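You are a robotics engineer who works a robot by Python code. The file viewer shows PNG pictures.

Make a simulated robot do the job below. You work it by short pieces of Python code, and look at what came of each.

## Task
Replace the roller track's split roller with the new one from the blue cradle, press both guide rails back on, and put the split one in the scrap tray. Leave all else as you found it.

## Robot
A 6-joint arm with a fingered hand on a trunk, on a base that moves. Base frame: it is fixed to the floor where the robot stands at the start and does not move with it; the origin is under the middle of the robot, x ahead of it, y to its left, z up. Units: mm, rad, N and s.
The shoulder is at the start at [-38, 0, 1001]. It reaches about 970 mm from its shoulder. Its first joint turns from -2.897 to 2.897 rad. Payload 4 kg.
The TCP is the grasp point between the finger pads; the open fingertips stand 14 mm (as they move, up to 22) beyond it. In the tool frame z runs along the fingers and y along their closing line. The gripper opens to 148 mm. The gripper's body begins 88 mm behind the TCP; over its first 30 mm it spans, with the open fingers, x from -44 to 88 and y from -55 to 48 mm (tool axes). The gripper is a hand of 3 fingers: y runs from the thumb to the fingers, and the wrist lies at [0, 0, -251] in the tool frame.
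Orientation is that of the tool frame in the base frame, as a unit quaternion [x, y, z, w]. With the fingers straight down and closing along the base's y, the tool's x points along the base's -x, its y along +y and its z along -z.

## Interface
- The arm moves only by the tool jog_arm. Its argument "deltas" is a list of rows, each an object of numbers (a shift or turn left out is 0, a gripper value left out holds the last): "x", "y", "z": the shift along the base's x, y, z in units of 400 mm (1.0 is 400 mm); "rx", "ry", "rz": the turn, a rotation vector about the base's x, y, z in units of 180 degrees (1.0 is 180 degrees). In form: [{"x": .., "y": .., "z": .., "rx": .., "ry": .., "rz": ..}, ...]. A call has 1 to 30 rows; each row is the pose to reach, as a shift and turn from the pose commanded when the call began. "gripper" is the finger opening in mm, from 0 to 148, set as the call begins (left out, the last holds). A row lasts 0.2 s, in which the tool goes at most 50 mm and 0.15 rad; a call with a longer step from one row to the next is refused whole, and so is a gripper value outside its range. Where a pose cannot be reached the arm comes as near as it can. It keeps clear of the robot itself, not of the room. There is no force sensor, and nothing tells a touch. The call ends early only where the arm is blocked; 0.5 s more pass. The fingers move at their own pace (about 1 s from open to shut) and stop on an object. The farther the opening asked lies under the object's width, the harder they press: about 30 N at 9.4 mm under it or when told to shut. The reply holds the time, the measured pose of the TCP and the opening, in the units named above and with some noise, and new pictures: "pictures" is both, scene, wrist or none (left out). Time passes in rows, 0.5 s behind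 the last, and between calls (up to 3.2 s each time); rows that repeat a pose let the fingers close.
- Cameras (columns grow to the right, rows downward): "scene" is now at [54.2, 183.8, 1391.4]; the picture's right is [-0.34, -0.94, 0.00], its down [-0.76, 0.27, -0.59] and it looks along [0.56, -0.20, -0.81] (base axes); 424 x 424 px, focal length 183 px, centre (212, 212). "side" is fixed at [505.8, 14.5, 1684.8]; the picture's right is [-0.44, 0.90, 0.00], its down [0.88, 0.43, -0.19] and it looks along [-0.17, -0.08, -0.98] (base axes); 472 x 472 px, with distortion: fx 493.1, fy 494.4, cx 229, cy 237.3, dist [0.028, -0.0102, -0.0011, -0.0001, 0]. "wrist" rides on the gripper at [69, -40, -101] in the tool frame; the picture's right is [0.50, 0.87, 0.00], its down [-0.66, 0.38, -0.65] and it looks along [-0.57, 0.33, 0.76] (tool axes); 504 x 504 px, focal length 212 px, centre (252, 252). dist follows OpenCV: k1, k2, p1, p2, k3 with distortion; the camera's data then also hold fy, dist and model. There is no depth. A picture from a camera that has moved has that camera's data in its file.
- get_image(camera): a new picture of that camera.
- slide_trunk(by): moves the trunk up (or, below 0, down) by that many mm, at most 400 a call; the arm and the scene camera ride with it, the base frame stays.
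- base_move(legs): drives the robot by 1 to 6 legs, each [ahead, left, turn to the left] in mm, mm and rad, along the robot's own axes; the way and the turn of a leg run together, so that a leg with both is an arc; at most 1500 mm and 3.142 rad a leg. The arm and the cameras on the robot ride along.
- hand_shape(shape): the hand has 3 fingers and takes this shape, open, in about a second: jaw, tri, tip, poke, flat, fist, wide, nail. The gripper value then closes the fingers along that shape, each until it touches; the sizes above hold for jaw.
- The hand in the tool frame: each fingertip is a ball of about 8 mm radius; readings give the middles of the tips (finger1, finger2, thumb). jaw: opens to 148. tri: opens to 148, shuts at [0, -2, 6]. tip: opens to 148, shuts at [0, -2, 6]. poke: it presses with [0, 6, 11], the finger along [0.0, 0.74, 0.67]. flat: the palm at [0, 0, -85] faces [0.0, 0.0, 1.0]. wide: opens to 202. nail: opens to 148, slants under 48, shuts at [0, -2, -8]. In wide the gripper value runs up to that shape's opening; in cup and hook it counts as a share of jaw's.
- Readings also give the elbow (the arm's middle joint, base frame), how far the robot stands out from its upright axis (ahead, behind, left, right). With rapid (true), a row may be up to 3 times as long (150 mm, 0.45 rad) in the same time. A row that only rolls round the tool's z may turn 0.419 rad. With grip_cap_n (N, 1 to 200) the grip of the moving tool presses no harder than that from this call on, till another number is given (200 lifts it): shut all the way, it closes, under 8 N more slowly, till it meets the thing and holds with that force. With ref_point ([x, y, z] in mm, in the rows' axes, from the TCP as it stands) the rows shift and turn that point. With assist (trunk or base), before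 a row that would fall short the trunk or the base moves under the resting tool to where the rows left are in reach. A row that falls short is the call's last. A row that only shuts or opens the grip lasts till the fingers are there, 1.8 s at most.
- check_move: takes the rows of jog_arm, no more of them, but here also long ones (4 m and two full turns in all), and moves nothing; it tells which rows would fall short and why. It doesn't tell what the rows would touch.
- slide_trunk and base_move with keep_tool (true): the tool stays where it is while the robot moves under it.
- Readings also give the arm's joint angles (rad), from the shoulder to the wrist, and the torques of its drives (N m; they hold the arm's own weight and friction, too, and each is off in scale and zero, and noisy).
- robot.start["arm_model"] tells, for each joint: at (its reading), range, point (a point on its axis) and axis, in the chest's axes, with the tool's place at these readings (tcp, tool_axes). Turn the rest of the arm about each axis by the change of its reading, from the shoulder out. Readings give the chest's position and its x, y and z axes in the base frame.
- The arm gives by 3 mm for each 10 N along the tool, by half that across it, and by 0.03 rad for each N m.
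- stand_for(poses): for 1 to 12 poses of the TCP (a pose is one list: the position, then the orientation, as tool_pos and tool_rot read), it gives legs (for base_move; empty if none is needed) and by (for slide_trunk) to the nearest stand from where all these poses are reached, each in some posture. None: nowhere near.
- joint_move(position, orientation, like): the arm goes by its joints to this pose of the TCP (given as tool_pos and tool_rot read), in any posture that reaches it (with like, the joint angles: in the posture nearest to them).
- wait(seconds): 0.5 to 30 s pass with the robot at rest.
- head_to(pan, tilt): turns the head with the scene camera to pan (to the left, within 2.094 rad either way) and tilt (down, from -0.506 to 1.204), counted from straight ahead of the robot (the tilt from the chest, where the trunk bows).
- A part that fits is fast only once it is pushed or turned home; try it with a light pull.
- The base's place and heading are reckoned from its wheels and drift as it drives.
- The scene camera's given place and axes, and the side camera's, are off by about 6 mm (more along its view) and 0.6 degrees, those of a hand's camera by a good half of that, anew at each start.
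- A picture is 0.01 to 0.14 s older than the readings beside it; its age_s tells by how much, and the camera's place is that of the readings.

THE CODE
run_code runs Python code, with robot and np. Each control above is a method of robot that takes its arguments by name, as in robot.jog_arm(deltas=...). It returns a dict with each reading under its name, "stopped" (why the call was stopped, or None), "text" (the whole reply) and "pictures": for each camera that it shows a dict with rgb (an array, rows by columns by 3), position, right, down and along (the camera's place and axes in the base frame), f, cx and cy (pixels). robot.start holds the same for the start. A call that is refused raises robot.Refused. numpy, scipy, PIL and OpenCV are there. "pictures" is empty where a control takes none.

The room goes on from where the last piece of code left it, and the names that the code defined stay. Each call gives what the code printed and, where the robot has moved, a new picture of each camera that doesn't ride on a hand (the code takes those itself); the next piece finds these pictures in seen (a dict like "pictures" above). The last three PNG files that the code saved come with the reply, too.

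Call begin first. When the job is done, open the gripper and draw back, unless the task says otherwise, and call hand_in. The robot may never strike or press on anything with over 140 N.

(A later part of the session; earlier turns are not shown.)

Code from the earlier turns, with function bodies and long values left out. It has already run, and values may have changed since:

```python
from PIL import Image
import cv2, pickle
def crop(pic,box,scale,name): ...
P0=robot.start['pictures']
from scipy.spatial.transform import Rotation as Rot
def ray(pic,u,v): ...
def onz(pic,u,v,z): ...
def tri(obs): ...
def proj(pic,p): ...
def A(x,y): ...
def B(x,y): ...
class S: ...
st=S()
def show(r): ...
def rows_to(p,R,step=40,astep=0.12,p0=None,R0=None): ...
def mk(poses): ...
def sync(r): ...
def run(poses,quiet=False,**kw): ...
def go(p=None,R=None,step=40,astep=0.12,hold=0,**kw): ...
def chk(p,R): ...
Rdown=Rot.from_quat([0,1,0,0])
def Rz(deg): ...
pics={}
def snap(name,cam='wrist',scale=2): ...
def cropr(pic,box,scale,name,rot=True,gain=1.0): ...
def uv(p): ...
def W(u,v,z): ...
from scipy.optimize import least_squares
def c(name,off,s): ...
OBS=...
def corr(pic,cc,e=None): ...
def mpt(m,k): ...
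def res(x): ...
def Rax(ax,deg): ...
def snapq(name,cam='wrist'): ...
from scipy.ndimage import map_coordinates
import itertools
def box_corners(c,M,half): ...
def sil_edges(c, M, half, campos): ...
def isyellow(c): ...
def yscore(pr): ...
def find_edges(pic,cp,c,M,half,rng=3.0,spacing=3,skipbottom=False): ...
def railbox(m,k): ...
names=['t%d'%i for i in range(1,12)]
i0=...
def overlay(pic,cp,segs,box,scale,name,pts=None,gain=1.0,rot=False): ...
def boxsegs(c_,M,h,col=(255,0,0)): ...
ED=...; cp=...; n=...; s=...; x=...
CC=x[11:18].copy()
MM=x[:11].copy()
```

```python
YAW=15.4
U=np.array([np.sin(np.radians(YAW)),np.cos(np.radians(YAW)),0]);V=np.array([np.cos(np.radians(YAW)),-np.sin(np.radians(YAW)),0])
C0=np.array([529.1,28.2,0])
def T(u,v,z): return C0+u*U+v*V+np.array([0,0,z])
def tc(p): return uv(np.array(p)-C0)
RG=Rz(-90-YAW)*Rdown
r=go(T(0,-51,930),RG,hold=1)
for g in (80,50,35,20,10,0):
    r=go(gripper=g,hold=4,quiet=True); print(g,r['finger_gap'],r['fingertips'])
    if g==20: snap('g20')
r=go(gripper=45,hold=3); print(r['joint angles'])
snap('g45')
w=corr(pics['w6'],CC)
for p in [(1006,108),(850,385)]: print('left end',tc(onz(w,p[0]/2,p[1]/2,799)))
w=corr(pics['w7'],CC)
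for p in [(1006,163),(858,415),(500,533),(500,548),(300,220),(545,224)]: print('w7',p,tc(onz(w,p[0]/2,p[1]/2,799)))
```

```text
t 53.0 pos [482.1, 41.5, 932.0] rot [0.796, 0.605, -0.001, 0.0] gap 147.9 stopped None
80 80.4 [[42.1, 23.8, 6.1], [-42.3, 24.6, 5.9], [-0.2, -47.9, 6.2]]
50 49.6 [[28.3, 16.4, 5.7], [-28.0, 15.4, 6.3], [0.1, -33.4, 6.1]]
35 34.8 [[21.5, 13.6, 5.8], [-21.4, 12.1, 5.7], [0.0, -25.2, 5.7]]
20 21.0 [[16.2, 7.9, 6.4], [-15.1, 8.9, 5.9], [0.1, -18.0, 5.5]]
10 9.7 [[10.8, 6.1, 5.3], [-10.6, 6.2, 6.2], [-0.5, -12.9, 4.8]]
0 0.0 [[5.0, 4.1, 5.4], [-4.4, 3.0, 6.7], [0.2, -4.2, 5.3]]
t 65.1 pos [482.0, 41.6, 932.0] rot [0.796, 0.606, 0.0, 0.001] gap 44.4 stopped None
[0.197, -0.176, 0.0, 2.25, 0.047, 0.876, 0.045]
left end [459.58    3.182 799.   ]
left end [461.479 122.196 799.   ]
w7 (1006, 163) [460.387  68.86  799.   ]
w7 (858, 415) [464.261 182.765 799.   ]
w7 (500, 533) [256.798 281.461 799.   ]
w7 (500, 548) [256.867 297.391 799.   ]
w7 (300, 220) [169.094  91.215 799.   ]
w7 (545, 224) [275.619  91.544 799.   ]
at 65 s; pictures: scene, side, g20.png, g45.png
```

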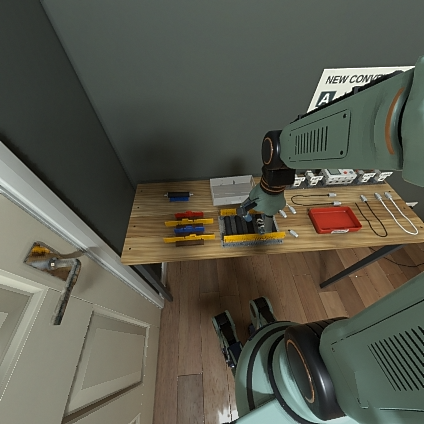

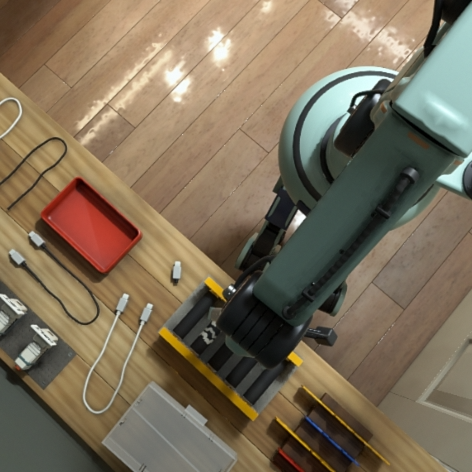

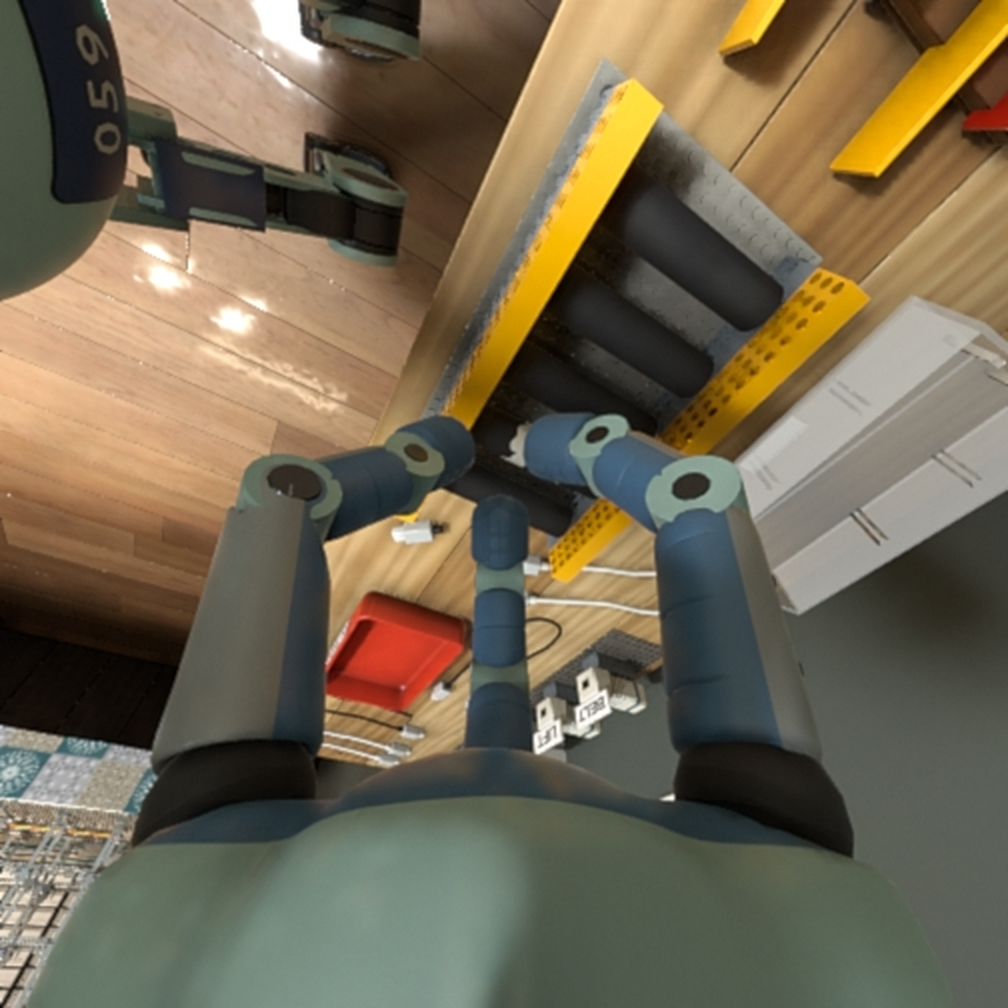

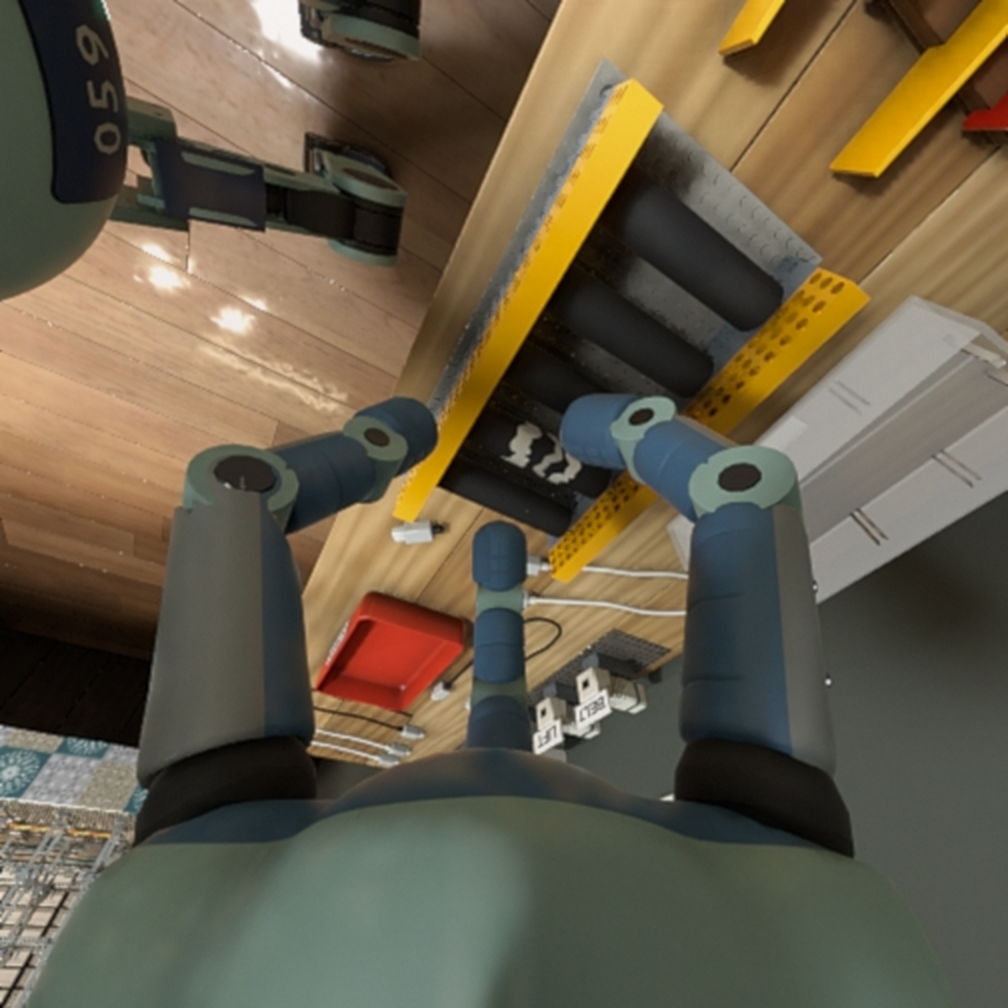

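```python
ob=[]
for i,(a,b) in enumerate([(233,401),(492,632),(690,803),(845,943),(963,1049)]):
    ob+= [('t2',135+560/5,75+a/5,i),('t2',135+560/5,75+b/5,i)]
for i,(a,b) in enumerate([(263,421),(507,630),(685,795),(821,928),(943,1027)]):
    ob+= [('t3',135+590/5,85+a/5,4-i),('t3',135+590/5,85+b/5,4-i)]
def rr(x):
    out=[]
    for n,u,v,i in ob:
        o,d=ray(corr(pics[n],CC),u,v); p=T(x[0]+(i-2)*x[1],0,x[2]); nn=np.cross(d,V); nn/=np.linalg.norm(nn)
        out.append(abs((p-o)@nn)-x[3])
    return np.array(out)
s=least_squares(rr,[0,40,827,11],loss='soft_l1');print(s.x,s.fun)
cp=corr(pics['t11'],CC)
for X,Y in [(283,543),(485,544),(693,545),(901,545),(1105,546)]:
    o,d=ray(cp,390-X/5,320-Y/5); t=(-61.5-tc(o)[1])/(d@V); print('axle',tc(o+t*d))
```

```text
[  0.037  39.992 823.36   11.646] [ 0.247 -0.227  0.531  0.609 -0.044 -0.012 -0.896  0.367 -0.145 -1.168  0.191  0.071 -0.59  -0.108 -0.028  0.207  1.458  0.81  -0.284 -1.051]
axle [ 78.252 -61.5   825.817]
axle [ 39.714 -61.5   825.977]
axle [  0.122 -61.5   826.152]
axle [-39.317 -61.5   826.701]
axle [-77.909 -61.5   826.864]
at 65 s; pictures: none, as the robot has not moved
```

```python
def meas(n=4):
    rs=[robot.wait(seconds=0.5) for _ in range(n)]
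    P=np.array([r['tool_pos'] for r in rs]);Q=Rot.from_quat([r['tool_rot'] for r in rs])
    m=dict(p=P.mean(0),R=Q.mean(),sd=P.std(0),rsd=(Q*Q.mean().inv()).as_rotvec().std(0),tips=np.mean([r['fingertips'] for r in rs],0),gap=np.mean([r['finger_gap'] for r in rs]),tau=np.mean([r['joint torques'] for r in rs],0),q=np.mean([r['joint angles'] for r in rs],0))
    st.last=rs[-1]
    return m
def rep(m,Rref=None):
    Rref=st.R if Rref is None else Rref
    rv=(m['R']*Rref.inv()).as_rotvec()
    print('uvz',tc(m['p']),'err',uv(m['p']-st.p),'rot err(u,v,z) mrad',uv(rv)*1000,'gap %.1f'%m['gap'],'tau',m['tau'])
m=meas(8);rep(m);print(m['sd'],m['rsd'])
st.p=m['p'];st.R=m['R']
r=go(T(0,-51,880),RG,hold=2)
m=meas(4);rep(m)
snap('n1')
cp=corr(pics['n1'],CC)
overlay(pics['n1'],cp,boxsegs(*railbox(MM,'N'))+boxsegs(*railbox(MM,'F')),(100,0,504,380),3,'n1.png')
```

```text
uvz [  0.408 -48.979 932.   ] err [0.408 2.021 2.   ] rot err(u,v,z) mrad [-1.59  -1.211 -0.619] gap 44.4 tau [-0.11  -8.581  0.279 -6.423  0.024  0.164  0.076]
[0.033 0.    0.   ] [0. 0. 0.]
t 70.2 pos [478.8, 42.6, 878.8] rot [0.796, 0.606, -0.001, 0.0] gap 44.4 stopped None
uvz [  0.624 -52.242 878.9  ] err [ 0.624 -1.242 -1.1  ] rot err(u,v,z) mrad [-0.89  -1.306 -0.619] gap 44.4 tau [-0.108 -9.655  0.268 -5.64   0.025  0.177  0.075]
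at 72 s; pictures: scene, side, n1.png
```

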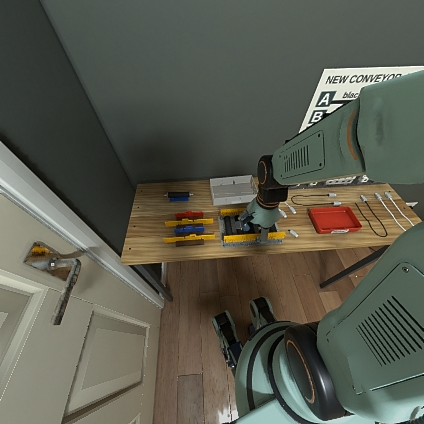

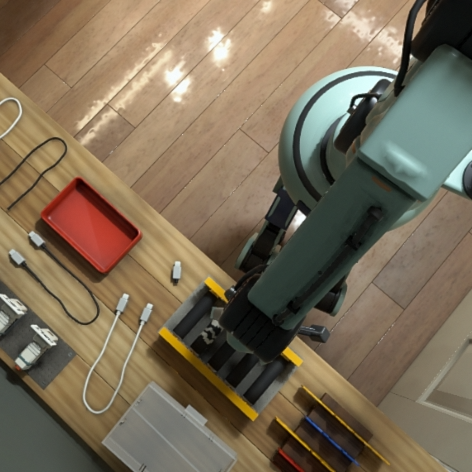

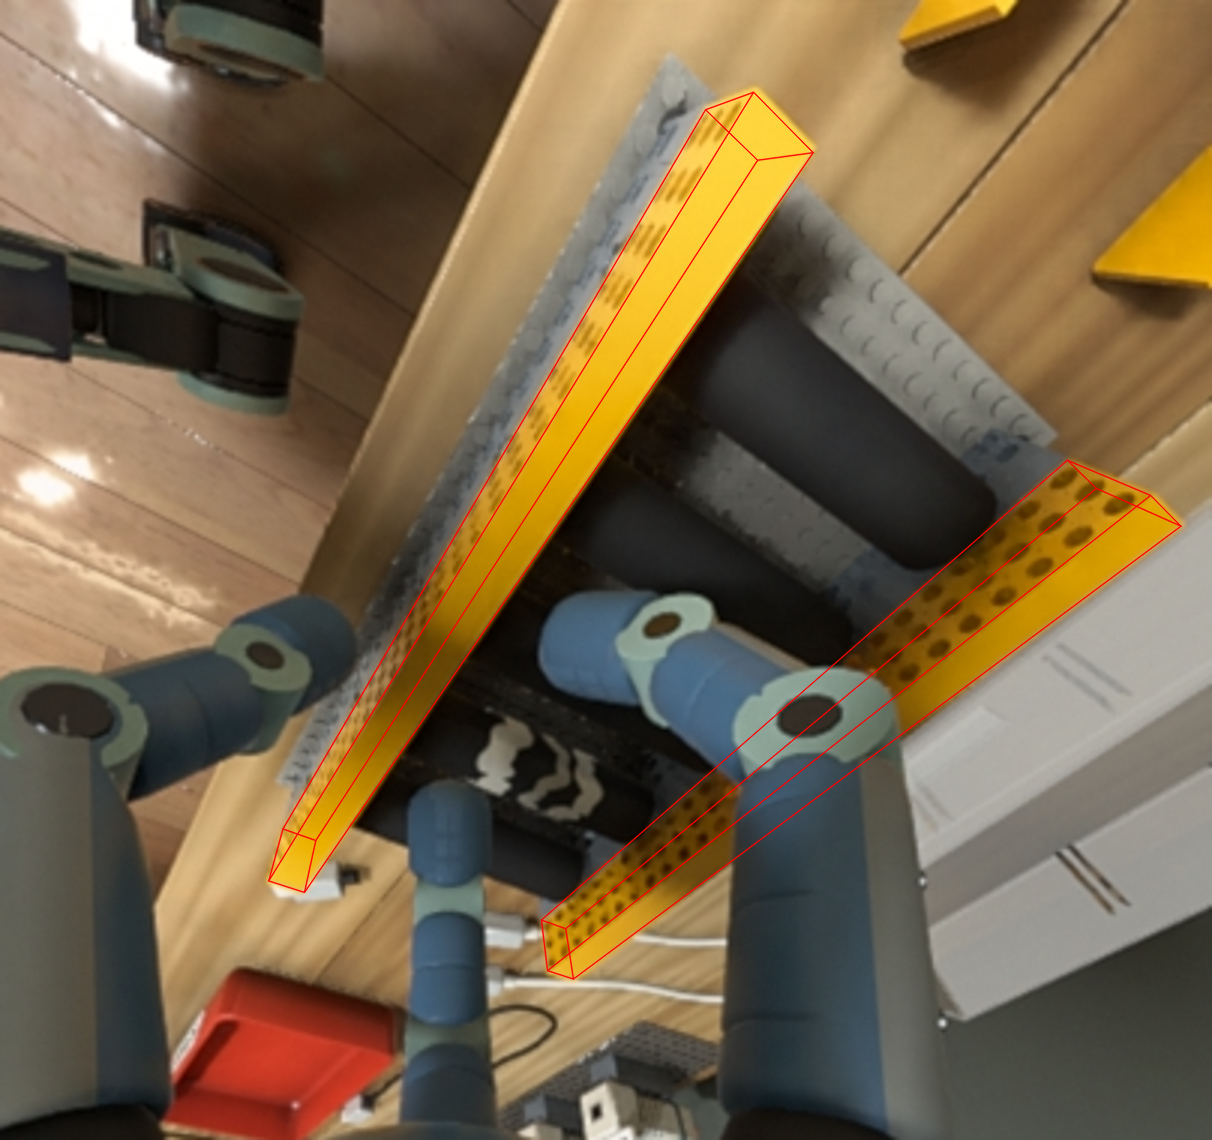

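```python
r=go(T(0,-50.3,851),RG,step=10,hold=2)
m=meas(1);rep(m)
snap('n2')
cp=corr(pics['n2'],CC)
overlay(pics['n2'],cp,boxsegs(*railbox(MM,'N'))+boxsegs(*railbox(MM,'F')),(100,0,504,380),3,'n2.png')
```

```text
t 73.5 pos [479.9, 39.7, 850.2] rot [0.796, 0.606, -0.001, 0.0] gap 44.4 stopped None
uvz [ -2.005 -50.584 850.2  ] err [-2.005 -0.284 -0.8  ] rot err(u,v,z) mrad [-1.59  -1.211 -0.619] gap 44.4 tau [ -0.08 -10.54   0.23  -5.1    0.02   0.16   0.06]
at 74 s; pictures: scene, side, n2.png
```

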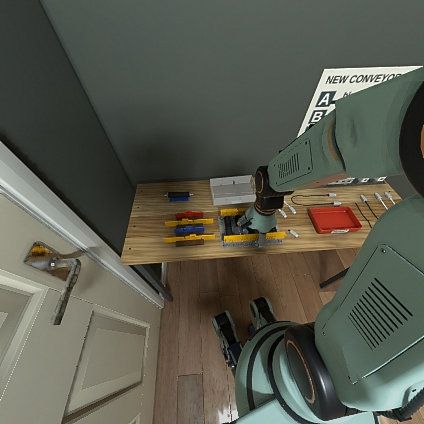

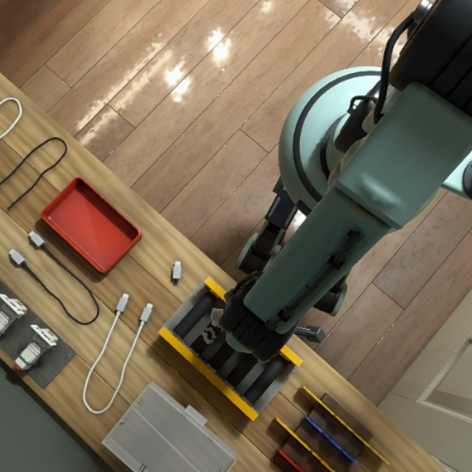

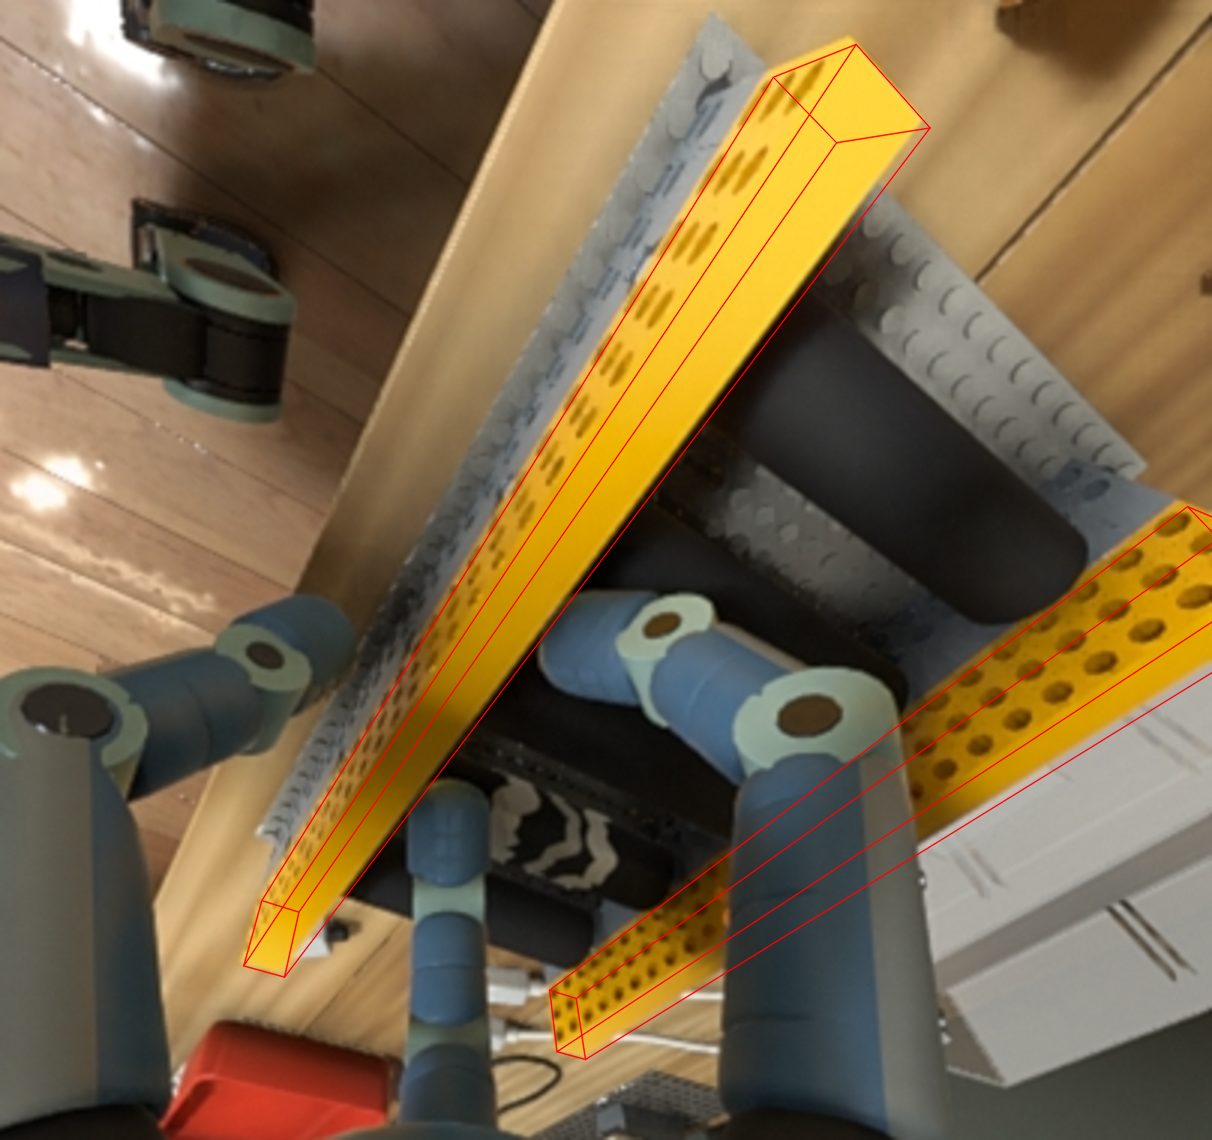

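```python
names=['t%d'%i for i in range(1,12)]+['g45','n1','n2']
x=np.r_[MM,CC,np.zeros(6*len(names)),0]
def fingermask_ok(p): return True
for it in range(4):
    ED={}
    for i,n in enumerate(names):
        cp=corr(pics[n],x[11:18],x[18:-1].reshape(-1,6)[i])
        for k in 'NF':
            e=find_edges(pics[n],cp,*railbox(x,k),rng=4.0 if it<2 else 1.5,skipbottom=n not in('t1','t4','t10','t11','n1','n2','g45'))
            if e: ED[n,k]=[np.array(z) for z in zip(*e)]
    def res2(x):
        m=x[:11];cc=x[11:18];E=x[18:-1].reshape(-1,6)
        cp={n:corr(pics[n],cc,E[i]) for i,n in enumerate(names)}
        out=[]
        for (n,k),(l,p,nn) in ED.items():
            c_,M,h=railbox(m,k); out.append((((proj(cp[n],c_+(l*h)@M.T)-p)*nn).sum(1)+x[-1])/0.6)
        out+=[(proj(cp[n],mpt(m,k))[0]-[u,v])/0.5 for k,(n,u,v) in OBS]
        return np.concatenate(out+[cc[:3]/0.006,cc[3:6]/3,cc[6:]/0.0005,(E[:,:3]/0.002).ravel(),(E[:,3:]/0.8).ravel(),x[-1:]/0.05,[(m[8]-224)/0.3,(m[9]-136)/0.5]])
    s=least_squares(res2,x,x_scale='jac',loss='soft_l1'); x=s.x
    ne=sum(len(v[0]) for v in ED.values())
print(it,ne,'rms',np.sqrt(np.mean(s.fun[:ne]**2))*.6,x[:11],np.degrees(x[2]),x[11:18],x[-1])
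print(np.sqrt(np.diag(np.linalg.inv(s.jac.T@s.jac)))[:18]); print(x[18:-1].reshape(-1,6))
CC=x[11:18].copy();MM=x[:11].copy();EE=dict(zip(names,x[18:-1].reshape(-1,6)))
# nominal camera in tool frame from the start data
pw=P0['wrist']; Rt=Rot.from_quat(robot.start['tool_rot']).as_matrix()
print(Rt.T@(pw['position']-np.array(robot.start['tool_pos'])),Rt.T@np.stack([pw['right'],pw['down'],pw['along']],1))
pw=pics['n2']; Rt=m['R'].as_matrix()
print(Rt.T@(pw['position']-m['p']),Rt.T@np.stack([pw['right'],pw['down'],pw['along']],1))
```

```text
3 2890 rms 0.3668608824652861 [529.132  28.42    0.271 208.202  12.956 112.242 852.644  23.352 223.898 135.869 799.085] 15.50096483656845 [-0.002  0.003  0.001  0.771 -1.351 -4.691 -0.   ] -0.3324286759781944
[0.342 0.398 0.004 0.397 0.086 0.219 2.263 0.127 0.309 0.379 2.333 0.001 0.003 0.004 0.665 1.5   1.774 0.   ]
[[-0.003  0.001  0.001  0.509 -0.311 -0.599]
 [-0.002  0.001 -0.001  0.116  1.005  0.653]
 [-0.    -0.    -0.001  0.618 -0.593  0.058]
 [-0.001 -0.001 -0.    -0.242 -0.293 -0.299]
 [-0.     0.    -0.001  0.262  0.571  0.242]
 [-0.    -0.     0.     0.337  0.415 -0.543]
 [-0.002  0.001 -0.001 -0.701  0.044  0.579]
 [-0.    -0.    -0.001  0.738  1.067  0.422]
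 [-0.001 -0.001  0.001  0.695  0.482  0.3  ]
 [-0.003 -0.002  0.002 -0.71  -0.189 -0.376]
 [-0.     0.001  0.001 -1.221  0.289  0.223]
 [-0.    -0.002 -0.001 -1.044 -0.436 -0.786]
 [ 0.002 -0.     0.    -0.285 -0.835 -0.919]
 [ 0.003 -0.     0.002  0.21  -1.072  0.847]]
[  68.5  -39.3 -101.1] [[ 0.5   -0.656 -0.565]
 [ 0.866  0.379  0.326]
 [-0.    -0.652  0.758]]
[ 70.434 -40.382 -99.85 ] [[ 0.498 -0.656 -0.567]
 [ 0.867  0.377  0.324]
 [ 0.001 -0.654  0.757]]
at 74 s; pictures: none, as the robot has not moved
```

```python
EB=x[-1]; HALF=np.array([MM[3],MM[4],MM[7]])/2
a_=np.arcsin(0.6523)
TC=dict(position=np.array([69.28,-40,-101.]),right=np.array([.5,.8660,0]),down=np.array([-.8660*np.cos(a_),.5*np.cos(a_),-np.sin(a_)]),along=np.array([-.8660*np.sin(a_),.5*np.sin(a_),np.cos(a_)]),f=211.7,cx=252.,cy=252.)
TCc=corr(TC,CC)
def fit_box(pic,cp,c0,M0,half=None,rngs=(6,4,2,1.5),prior=(0.1,10),skipbottom=False):
    half=HALF if half is None else half
    c_,M=np.array(c0,float),np.array(M0,float)
    for rg in rngs:
        e=find_edges(pic,cp,c_,M,half,rng=rg,spacing=2,skipbottom=skipbottom)
        l,p,nn=[np.array(z) for z in zip(*e)]
        def f(y):
            M2=Rot.from_rotvec(y[:3]).as_matrix()@M0
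            return np.r_[(((proj(cp,c0+y[3:]+(l*half)@M2.T)-p)*nn).sum(1)+EB)/0.4,y[:3]/prior[0],y[3:]/prior[1]]
        y0=np.r_[Rot.from_matrix(M@np.array(M0).T).as_rotvec(),c_-c0]
        s=least_squares(f,y0,loss='soft_l1',x_scale='jac')
        c_=c0+s.x[3:];M=Rot.from_rotvec(s.x[:3]).as_matrix()@M0
    sd_=np.sqrt(np.diag(np.linalg.inv(s.jac.T@s.jac)))
    return dict(c=c_,M=M,n=len(l),rms=np.sqrt(np.median(s.fun[:-6]**2))*.4,sd=sd_,pts=p)
def inhand(name,c0=(0,-4.7,9),M0=np.eye(3),draw=True,**kw):
    f=fit_box(pics[name],TCc,np.array(c0,float),M0,**kw)
    print(name,'rail in tool',f['c'],'rot mrad',Rot.from_matrix(f['M']).as_rotvec()*1000,'n',f['n'],'res %.2f'%f['rms'],'sd',f['sd'][:3]*1000,f['sd'][3:])
    if draw: overlay(pics[name],TCc,boxsegs(f['c'],f['M'],HALF),(100,0,504,380),3,name+'.png',pts=f['pts'])
    return f
f2=inhand('n2',draw=False)
```

```text
n2 rail in tool [ 2.177 -5.591  8.883] rot mrad [ 2.161 -2.487  1.906] n 361 res 0.17 sd [3.076 2.408 0.764] [0.12  0.071 0.204]
at 74 s; pictures: none, as the robot has not moved
```

```python
r=go(st.p+2.0*U-0.8*V,hold=2)
snapq('n3');f=inhand('n3',draw=False)
r=go(gripper=0,hold=0)
r=go(hold=3)
print(r['fingertips'],r['joint torques'])
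snapq('n4');fN=inhand('n4')
NREF=dict(p=st.p.copy(),R=st.R,meas=r['tool_pos'])
```

```text
t 74.6 pos [478.7, 43.0, 849.4] rot [0.796, 0.606, 0.0, 0.001] gap 44.4 stopped None
n3 rail in tool [ 0.006 -4.751  8.944] rot mrad [ 3.327 -2.296  2.353] n 361 res 0.17 sd [3.213 2.462 0.801] [0.116 0.076 0.213]
t 76.1 pos [479.2, 42.6, 849.4] rot [0.796, 0.606, 0.0, 0.001] gap 15.0 stopped None
t 77.4 pos [479.0, 42.2, 850.2] rot [0.795, 0.606, 0.0, 0.002] gap 12.5 stopped None
[[9.2, 6.9, 3.6], [-6.2, 6.3, 5.8], [-0.4, -17.2, 6.4]] [-0.96, -9.57, 0.13, -3.94, 0.36, 0.88, 0.04]
n4 rail in tool [ 0.566 -5.908  8.748] rot mrad [-2.468  1.352  0.613] n 327 res 0.18 sd [3.289 2.47  0.79 ] [0.118 0.073 0.214]
at 78 s; pictures: scene, side, n4.png
```

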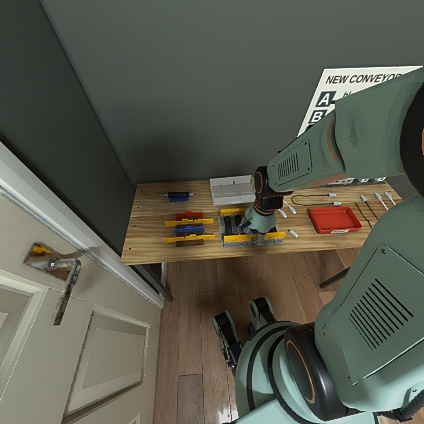

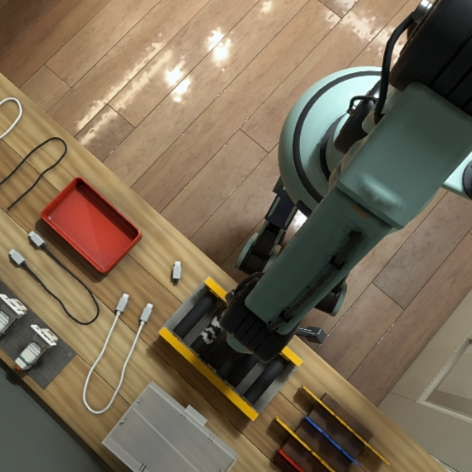

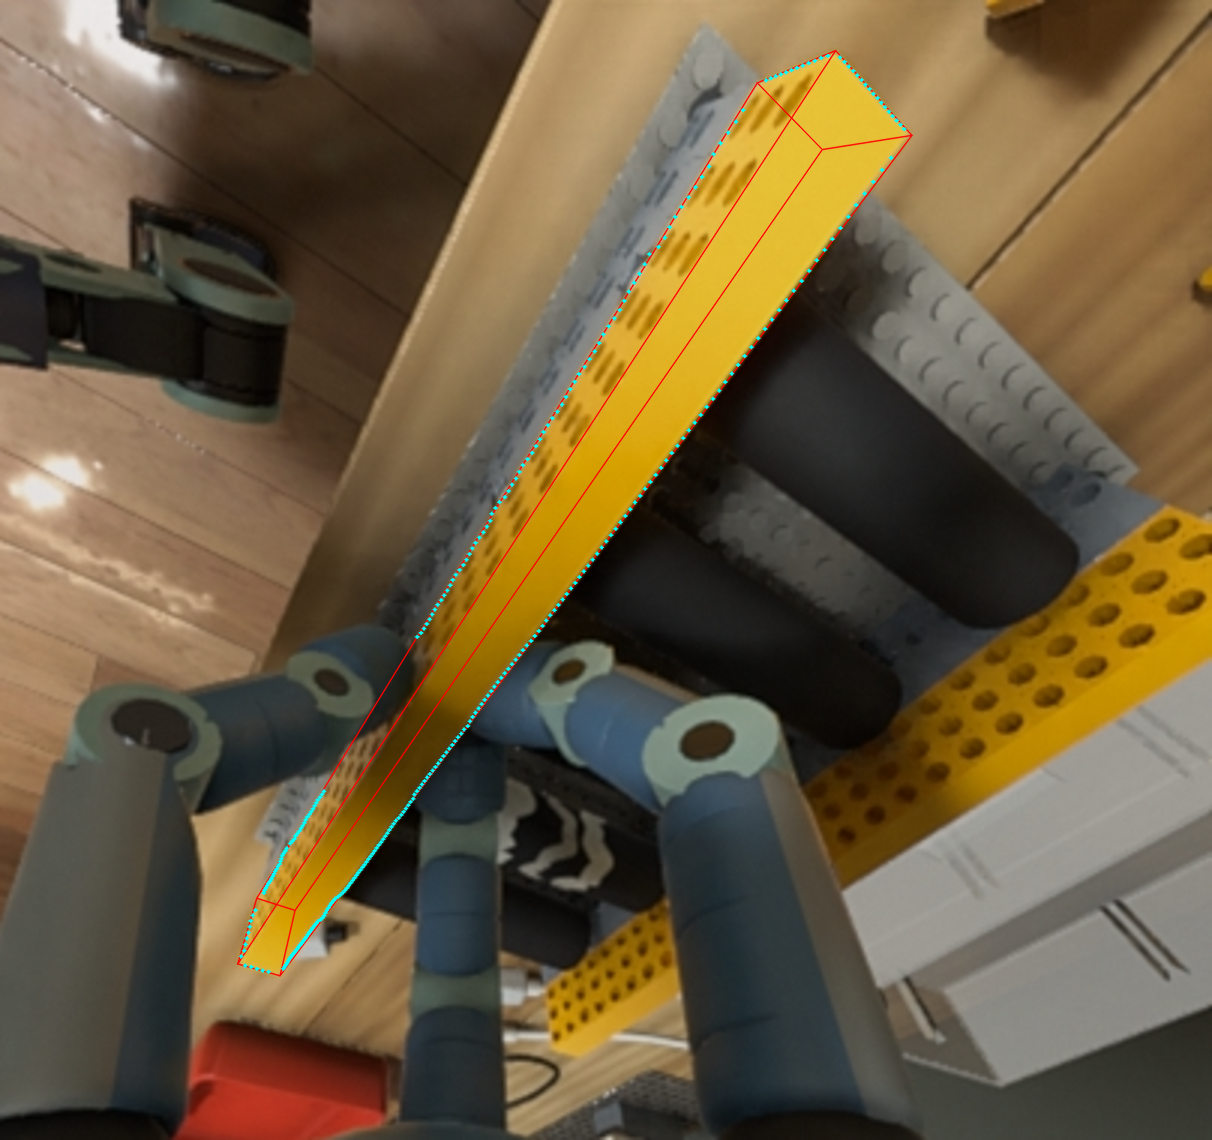

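```python
z0=st.p.copy()
for i,dz in enumerate((3,6,9)):
    r=go(z0+[0,0,dz],step=1.5,hold=1,quiet=True)
    print(dz,tc(r['tool_pos']),r['finger_gap'],r['fingertips'],r['joint torques'])
    snapq('n5_%d'%i);f=inhand('n5_%d'%i,c0=fN['c'],draw=(i==2))
```

```text
3 [  0.133 -51.484 853.6  ] 12.6 [[8.2, 6.3, 3.1], [-4.7, 5.1, 4.7], [-0.4, -17.2, 6.4]] [-0.4, -10.38, 0.37, -4.92, 0.18, 0.46, 0.04]
n5_0 rail in tool [ 0.609 -6.376  8.238] rot mrad [-30.087  -4.044   1.041] n 333 res 0.18 sd [3.126 2.487 0.758] [0.119 0.072 0.216]
6 [ -0.166 -51.816 854.9  ] 12.5 [[6.1, 5.9, 3.3], [-3.9, 5.7, 5.6], [0.2, -17.2, 5.4]] [-0.01, -9.76, 0.21, -4.76, 0.03, 0.45, 0.06]
n5_1 rail in tool [ 0.54  -6.286 10.262] rot mrad [-27.385  -3.021   1.672] n 316 res 0.22 sd [3.455 2.714 0.848] [0.126 0.077 0.237]
9 [ -0.359 -51.763 858.6  ] 12.5 [[6.1, 5.9, 3.3], [-3.9, 5.7, 5.6], [0.2, -17.2, 5.4]] [-0.34, -9.96, 0.26, -5.54, -0.02, 0.19, 0.1]
n5_2 rail in tool [ 0.249 -6.344 10.038] rot mrad [-22.974   2.895  16.74 ] n 323 res 0.20 sd [3.447 2.737 0.866] [0.127 0.084 0.238]
at 81 s; pictures: scene, side, n5_2.png
```

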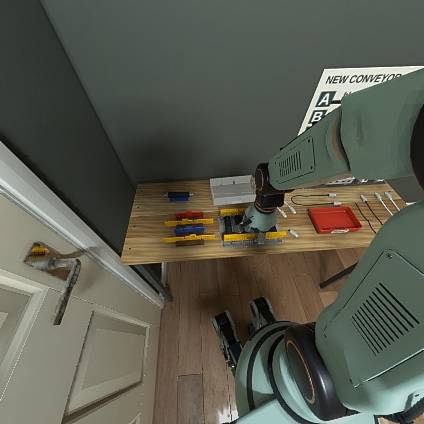

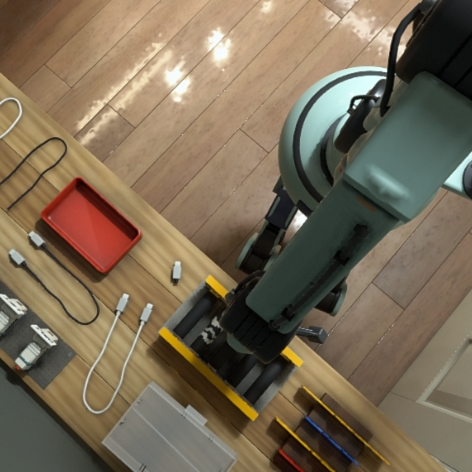

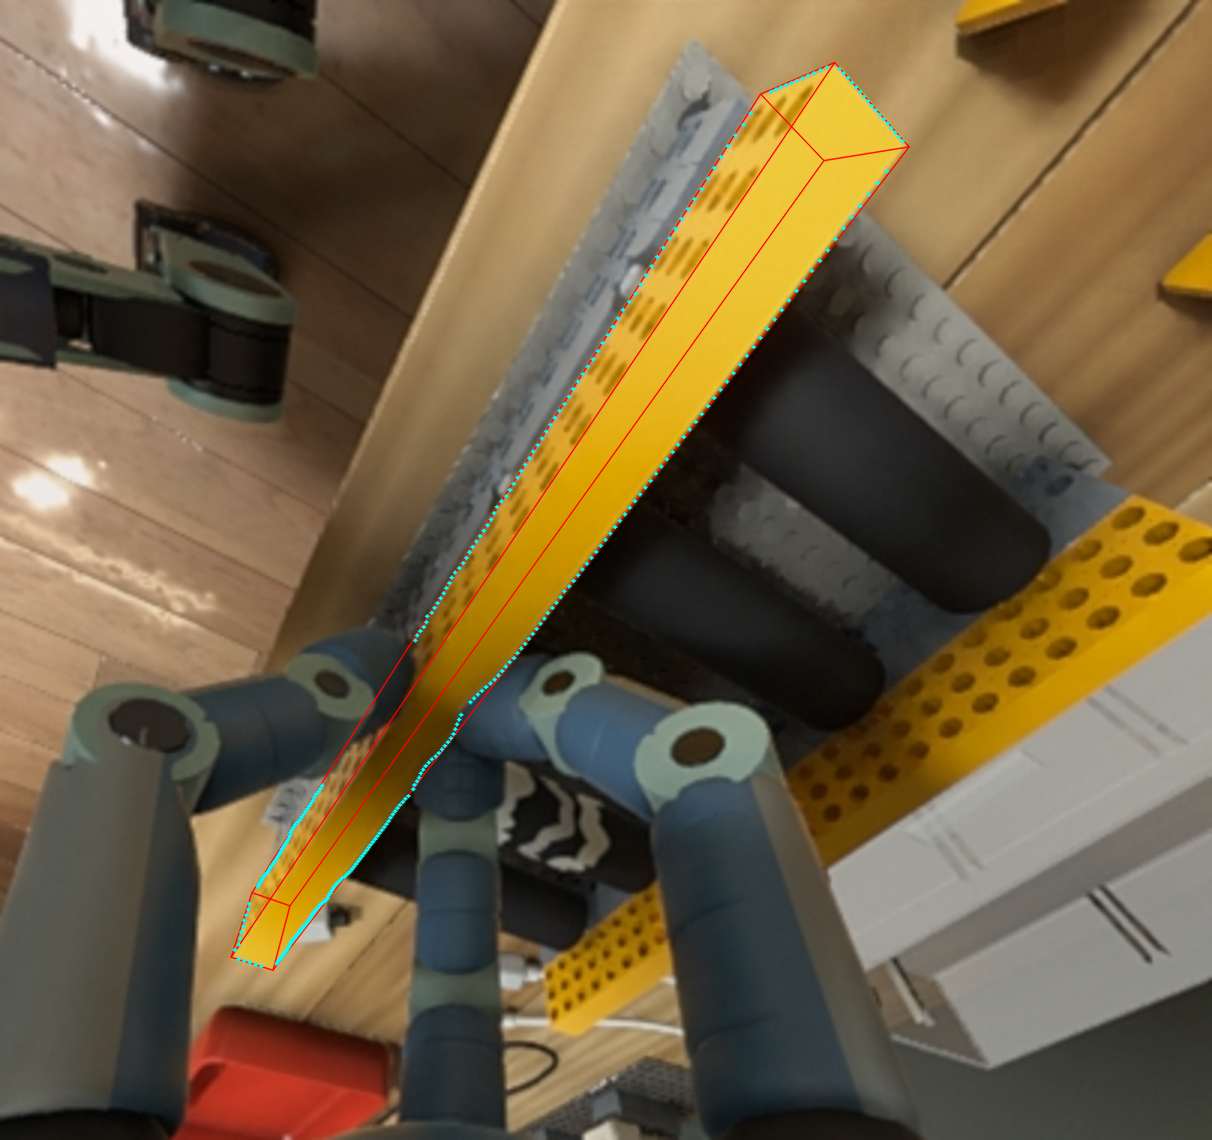

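```python
r=go(z0+[0,0,20],step=3,quiet=True)
r=go(z0+[0,0,55],step=7,hold=1)
print(r['fingertips'])
snapq('n6');f=inhand('n6',c0=f['c'],M0=f['M'])
snap('s1','scene');
crop(pics['s1'],(190,170,320,260),8,'s1.png')
```

```text
t 83.0 pos [478.8, 43.5, 906.6] rot [0.796, 0.605, 0.0, 0.0] gap 12.5 stopped None
[[6.1, 5.9, 3.3], [-3.4, 5.5, 4.9], [0.0, -17.8, 5.6]]
n6 rail in tool [ 0.671 -6.301 10.15 ] rot mrad [-43.941  -7.798  -8.468] n 328 res 0.26 sd [5.092 3.169 0.946] [0.199 0.165 0.542]
at 83 s; pictures: scene, side, n6.png, s1.png
```

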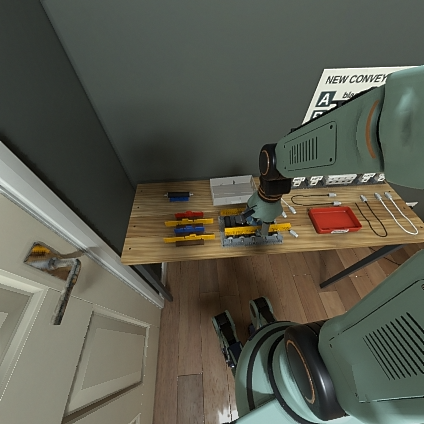

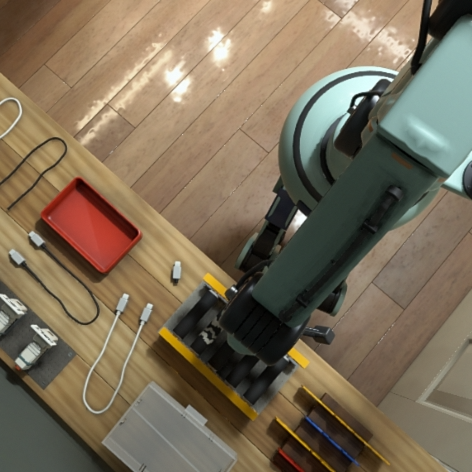

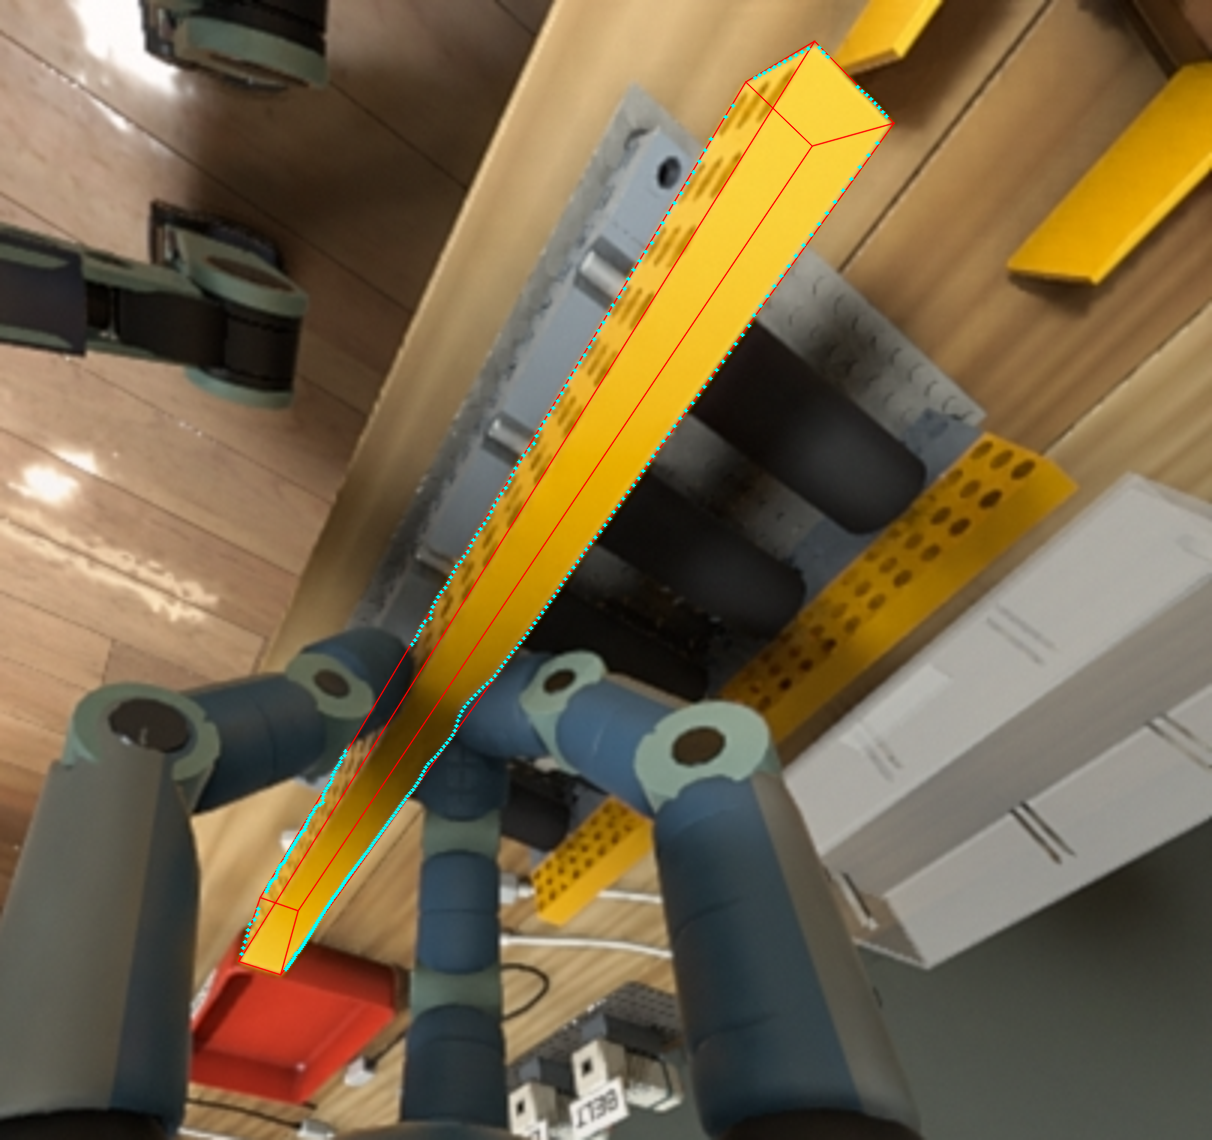

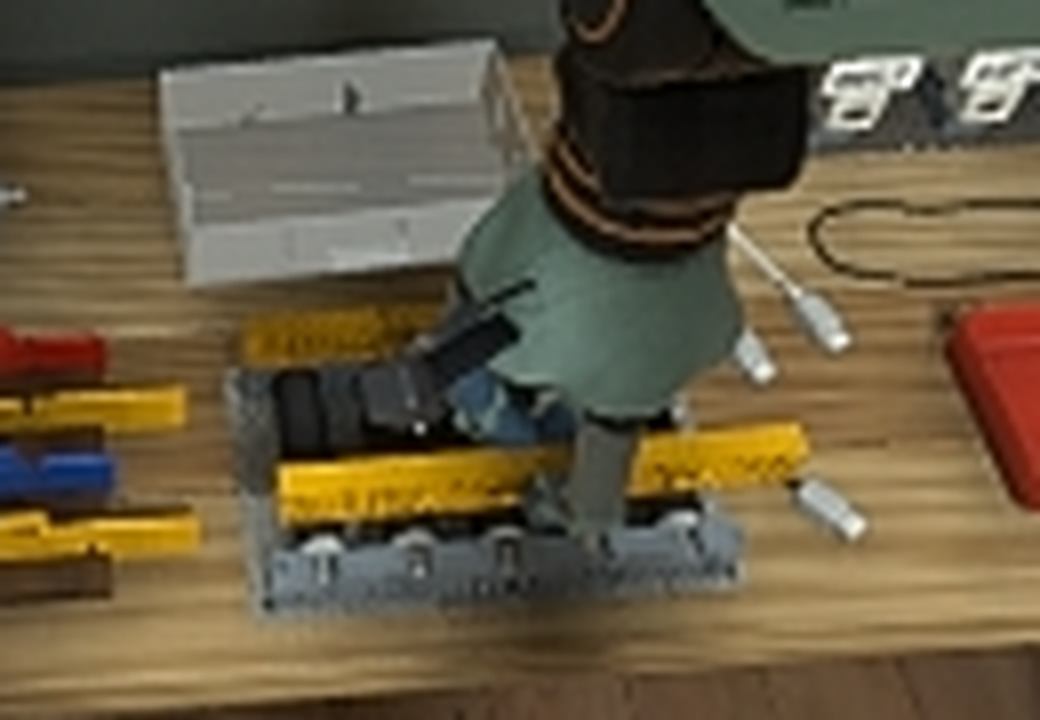

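```python
cropr(pics['n6'],(280,15,360,115),10,'a.png',rot=False,gain=1.4)
r=go(T(0,-10,915),step=10,hold=1)
snapq('n7');f=inhand('n7',c0=f['c'],M0=f['M'],draw=False)
cropr(pics['n7'],(130,0,360,290),4,'b.png',rot=False,gain=1.4)
```

```text
t 84.5 pos [518.2, 29.4, 914.3] rot [0.796, 0.605, -0.001, 0.0] gap 12.5 stopped None
n7 rail in tool [ 0.883 -6.364 10.368] rot mrad [-29.333 -17.591  -6.422] n 331 res 0.22 sd [4.124 2.905 0.933] [0.158 0.122 0.407]
at 85 s; pictures: scene, side, a.png, b.png
```

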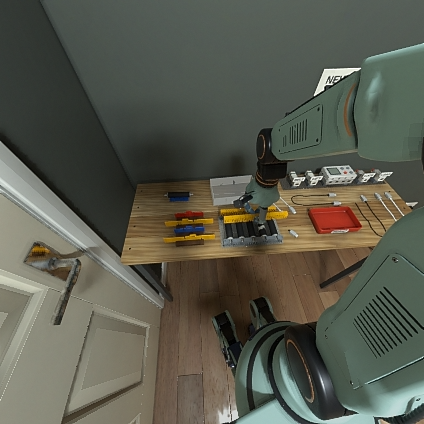

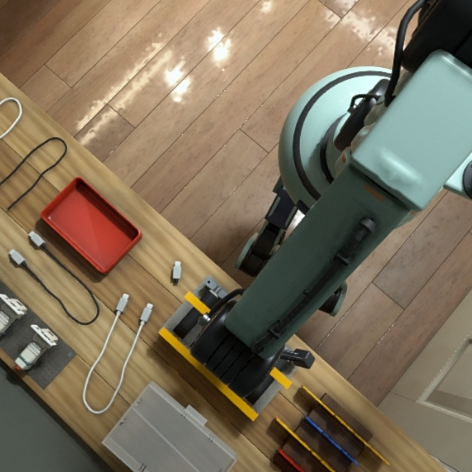

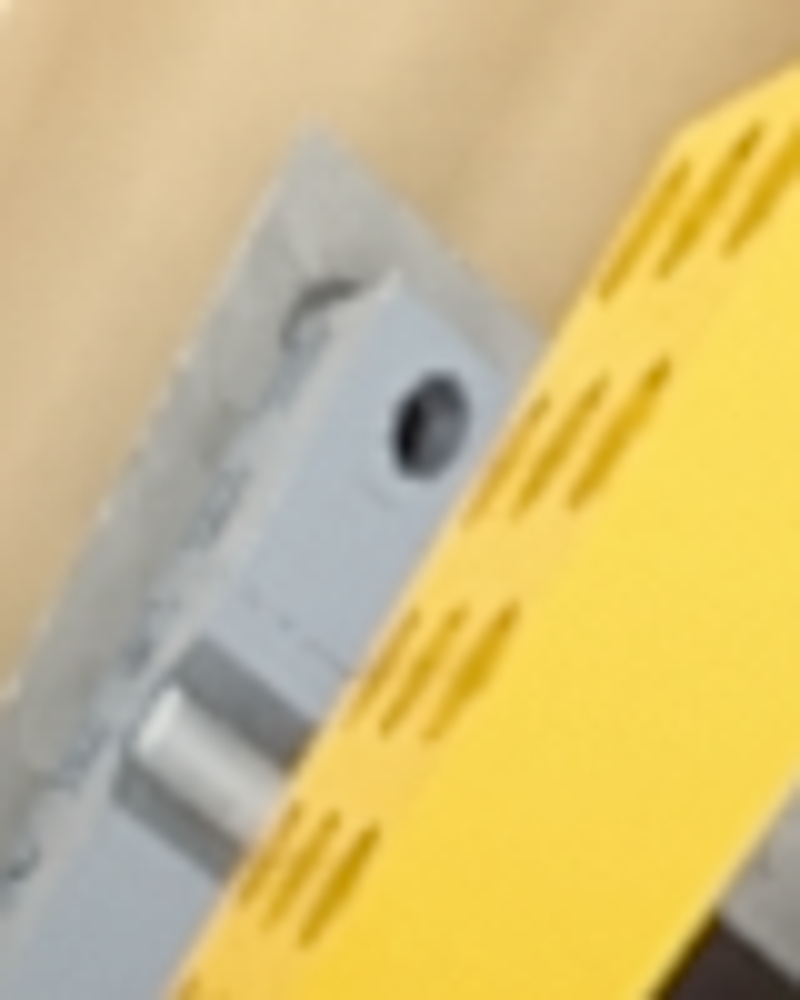

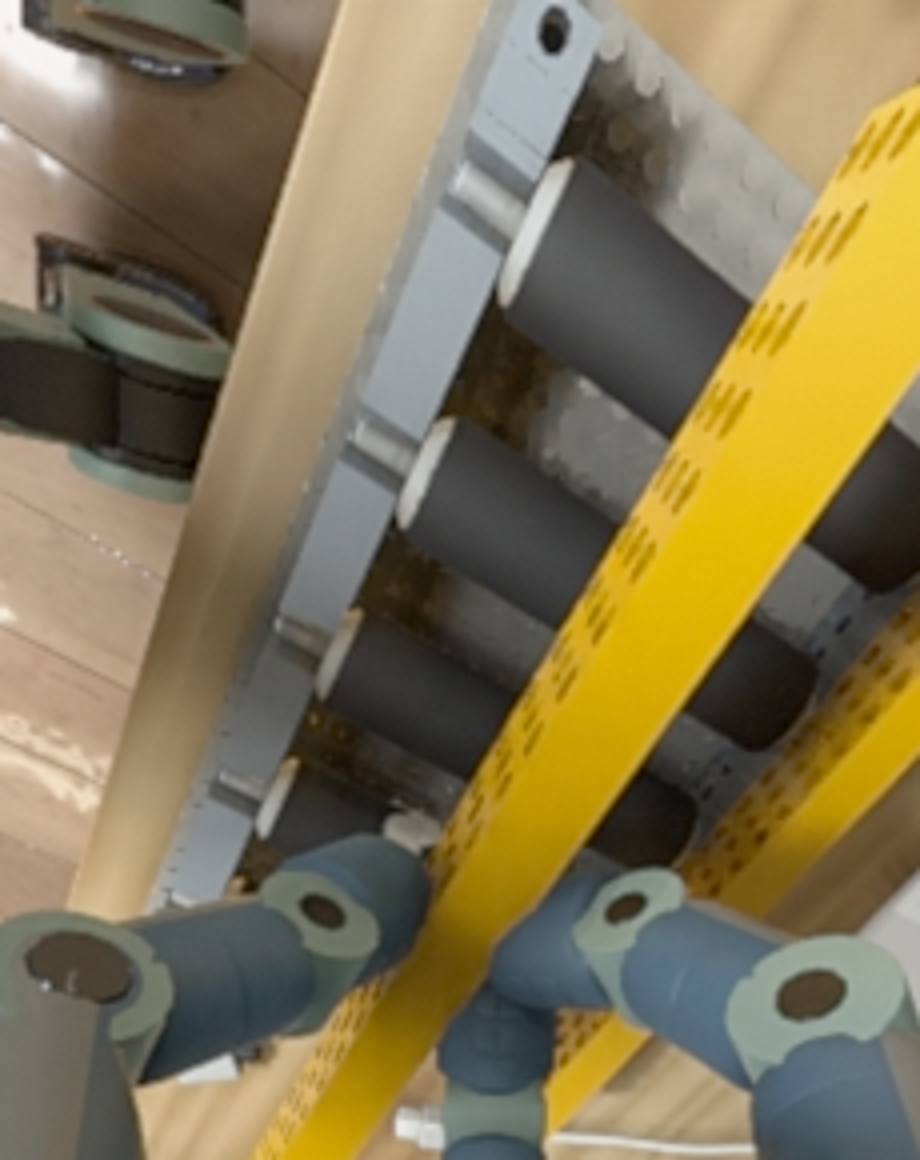

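```python
r=go(T(190,-10,915),step=20,hold=1)
snapq('n8');f=inhand('n8',c0=f['c'],M0=f['M'],draw=False)
cp=corr(pics['n8'],CC);q=proj(cp,T(99,-56,830))[0];print(q)
cropr(pics['n8'],(int(q[0]-45),int(q[1]-35),int(q[0]+45),int(q[1]+45)),11,'a.png',rot=False,gain=1.3)
snap('s2','scene');cp=pics['s2'];q=proj(cp,T(150,-30,880))[0]
crop(cp,(int(q[0]-60),int(q[1]-35),int(q[0]+80),int(q[1]+45)),9,'s2.png')
```

```text
t 87.1 pos [568.0, 212.8, 913.7] rot [0.796, 0.605, -0.001, 0.001] gap 12.5 stopped None
n8 rail in tool [ 1.708 -5.861 11.757] rot mrad [ -3.024 -36.978  -2.659] n 335 res 0.15 sd [3.292 2.891 1.048] [0.141 0.072 0.236]
[174.145 236.058]
at 87 s; pictures: scene, side, a.png, s2.png
```

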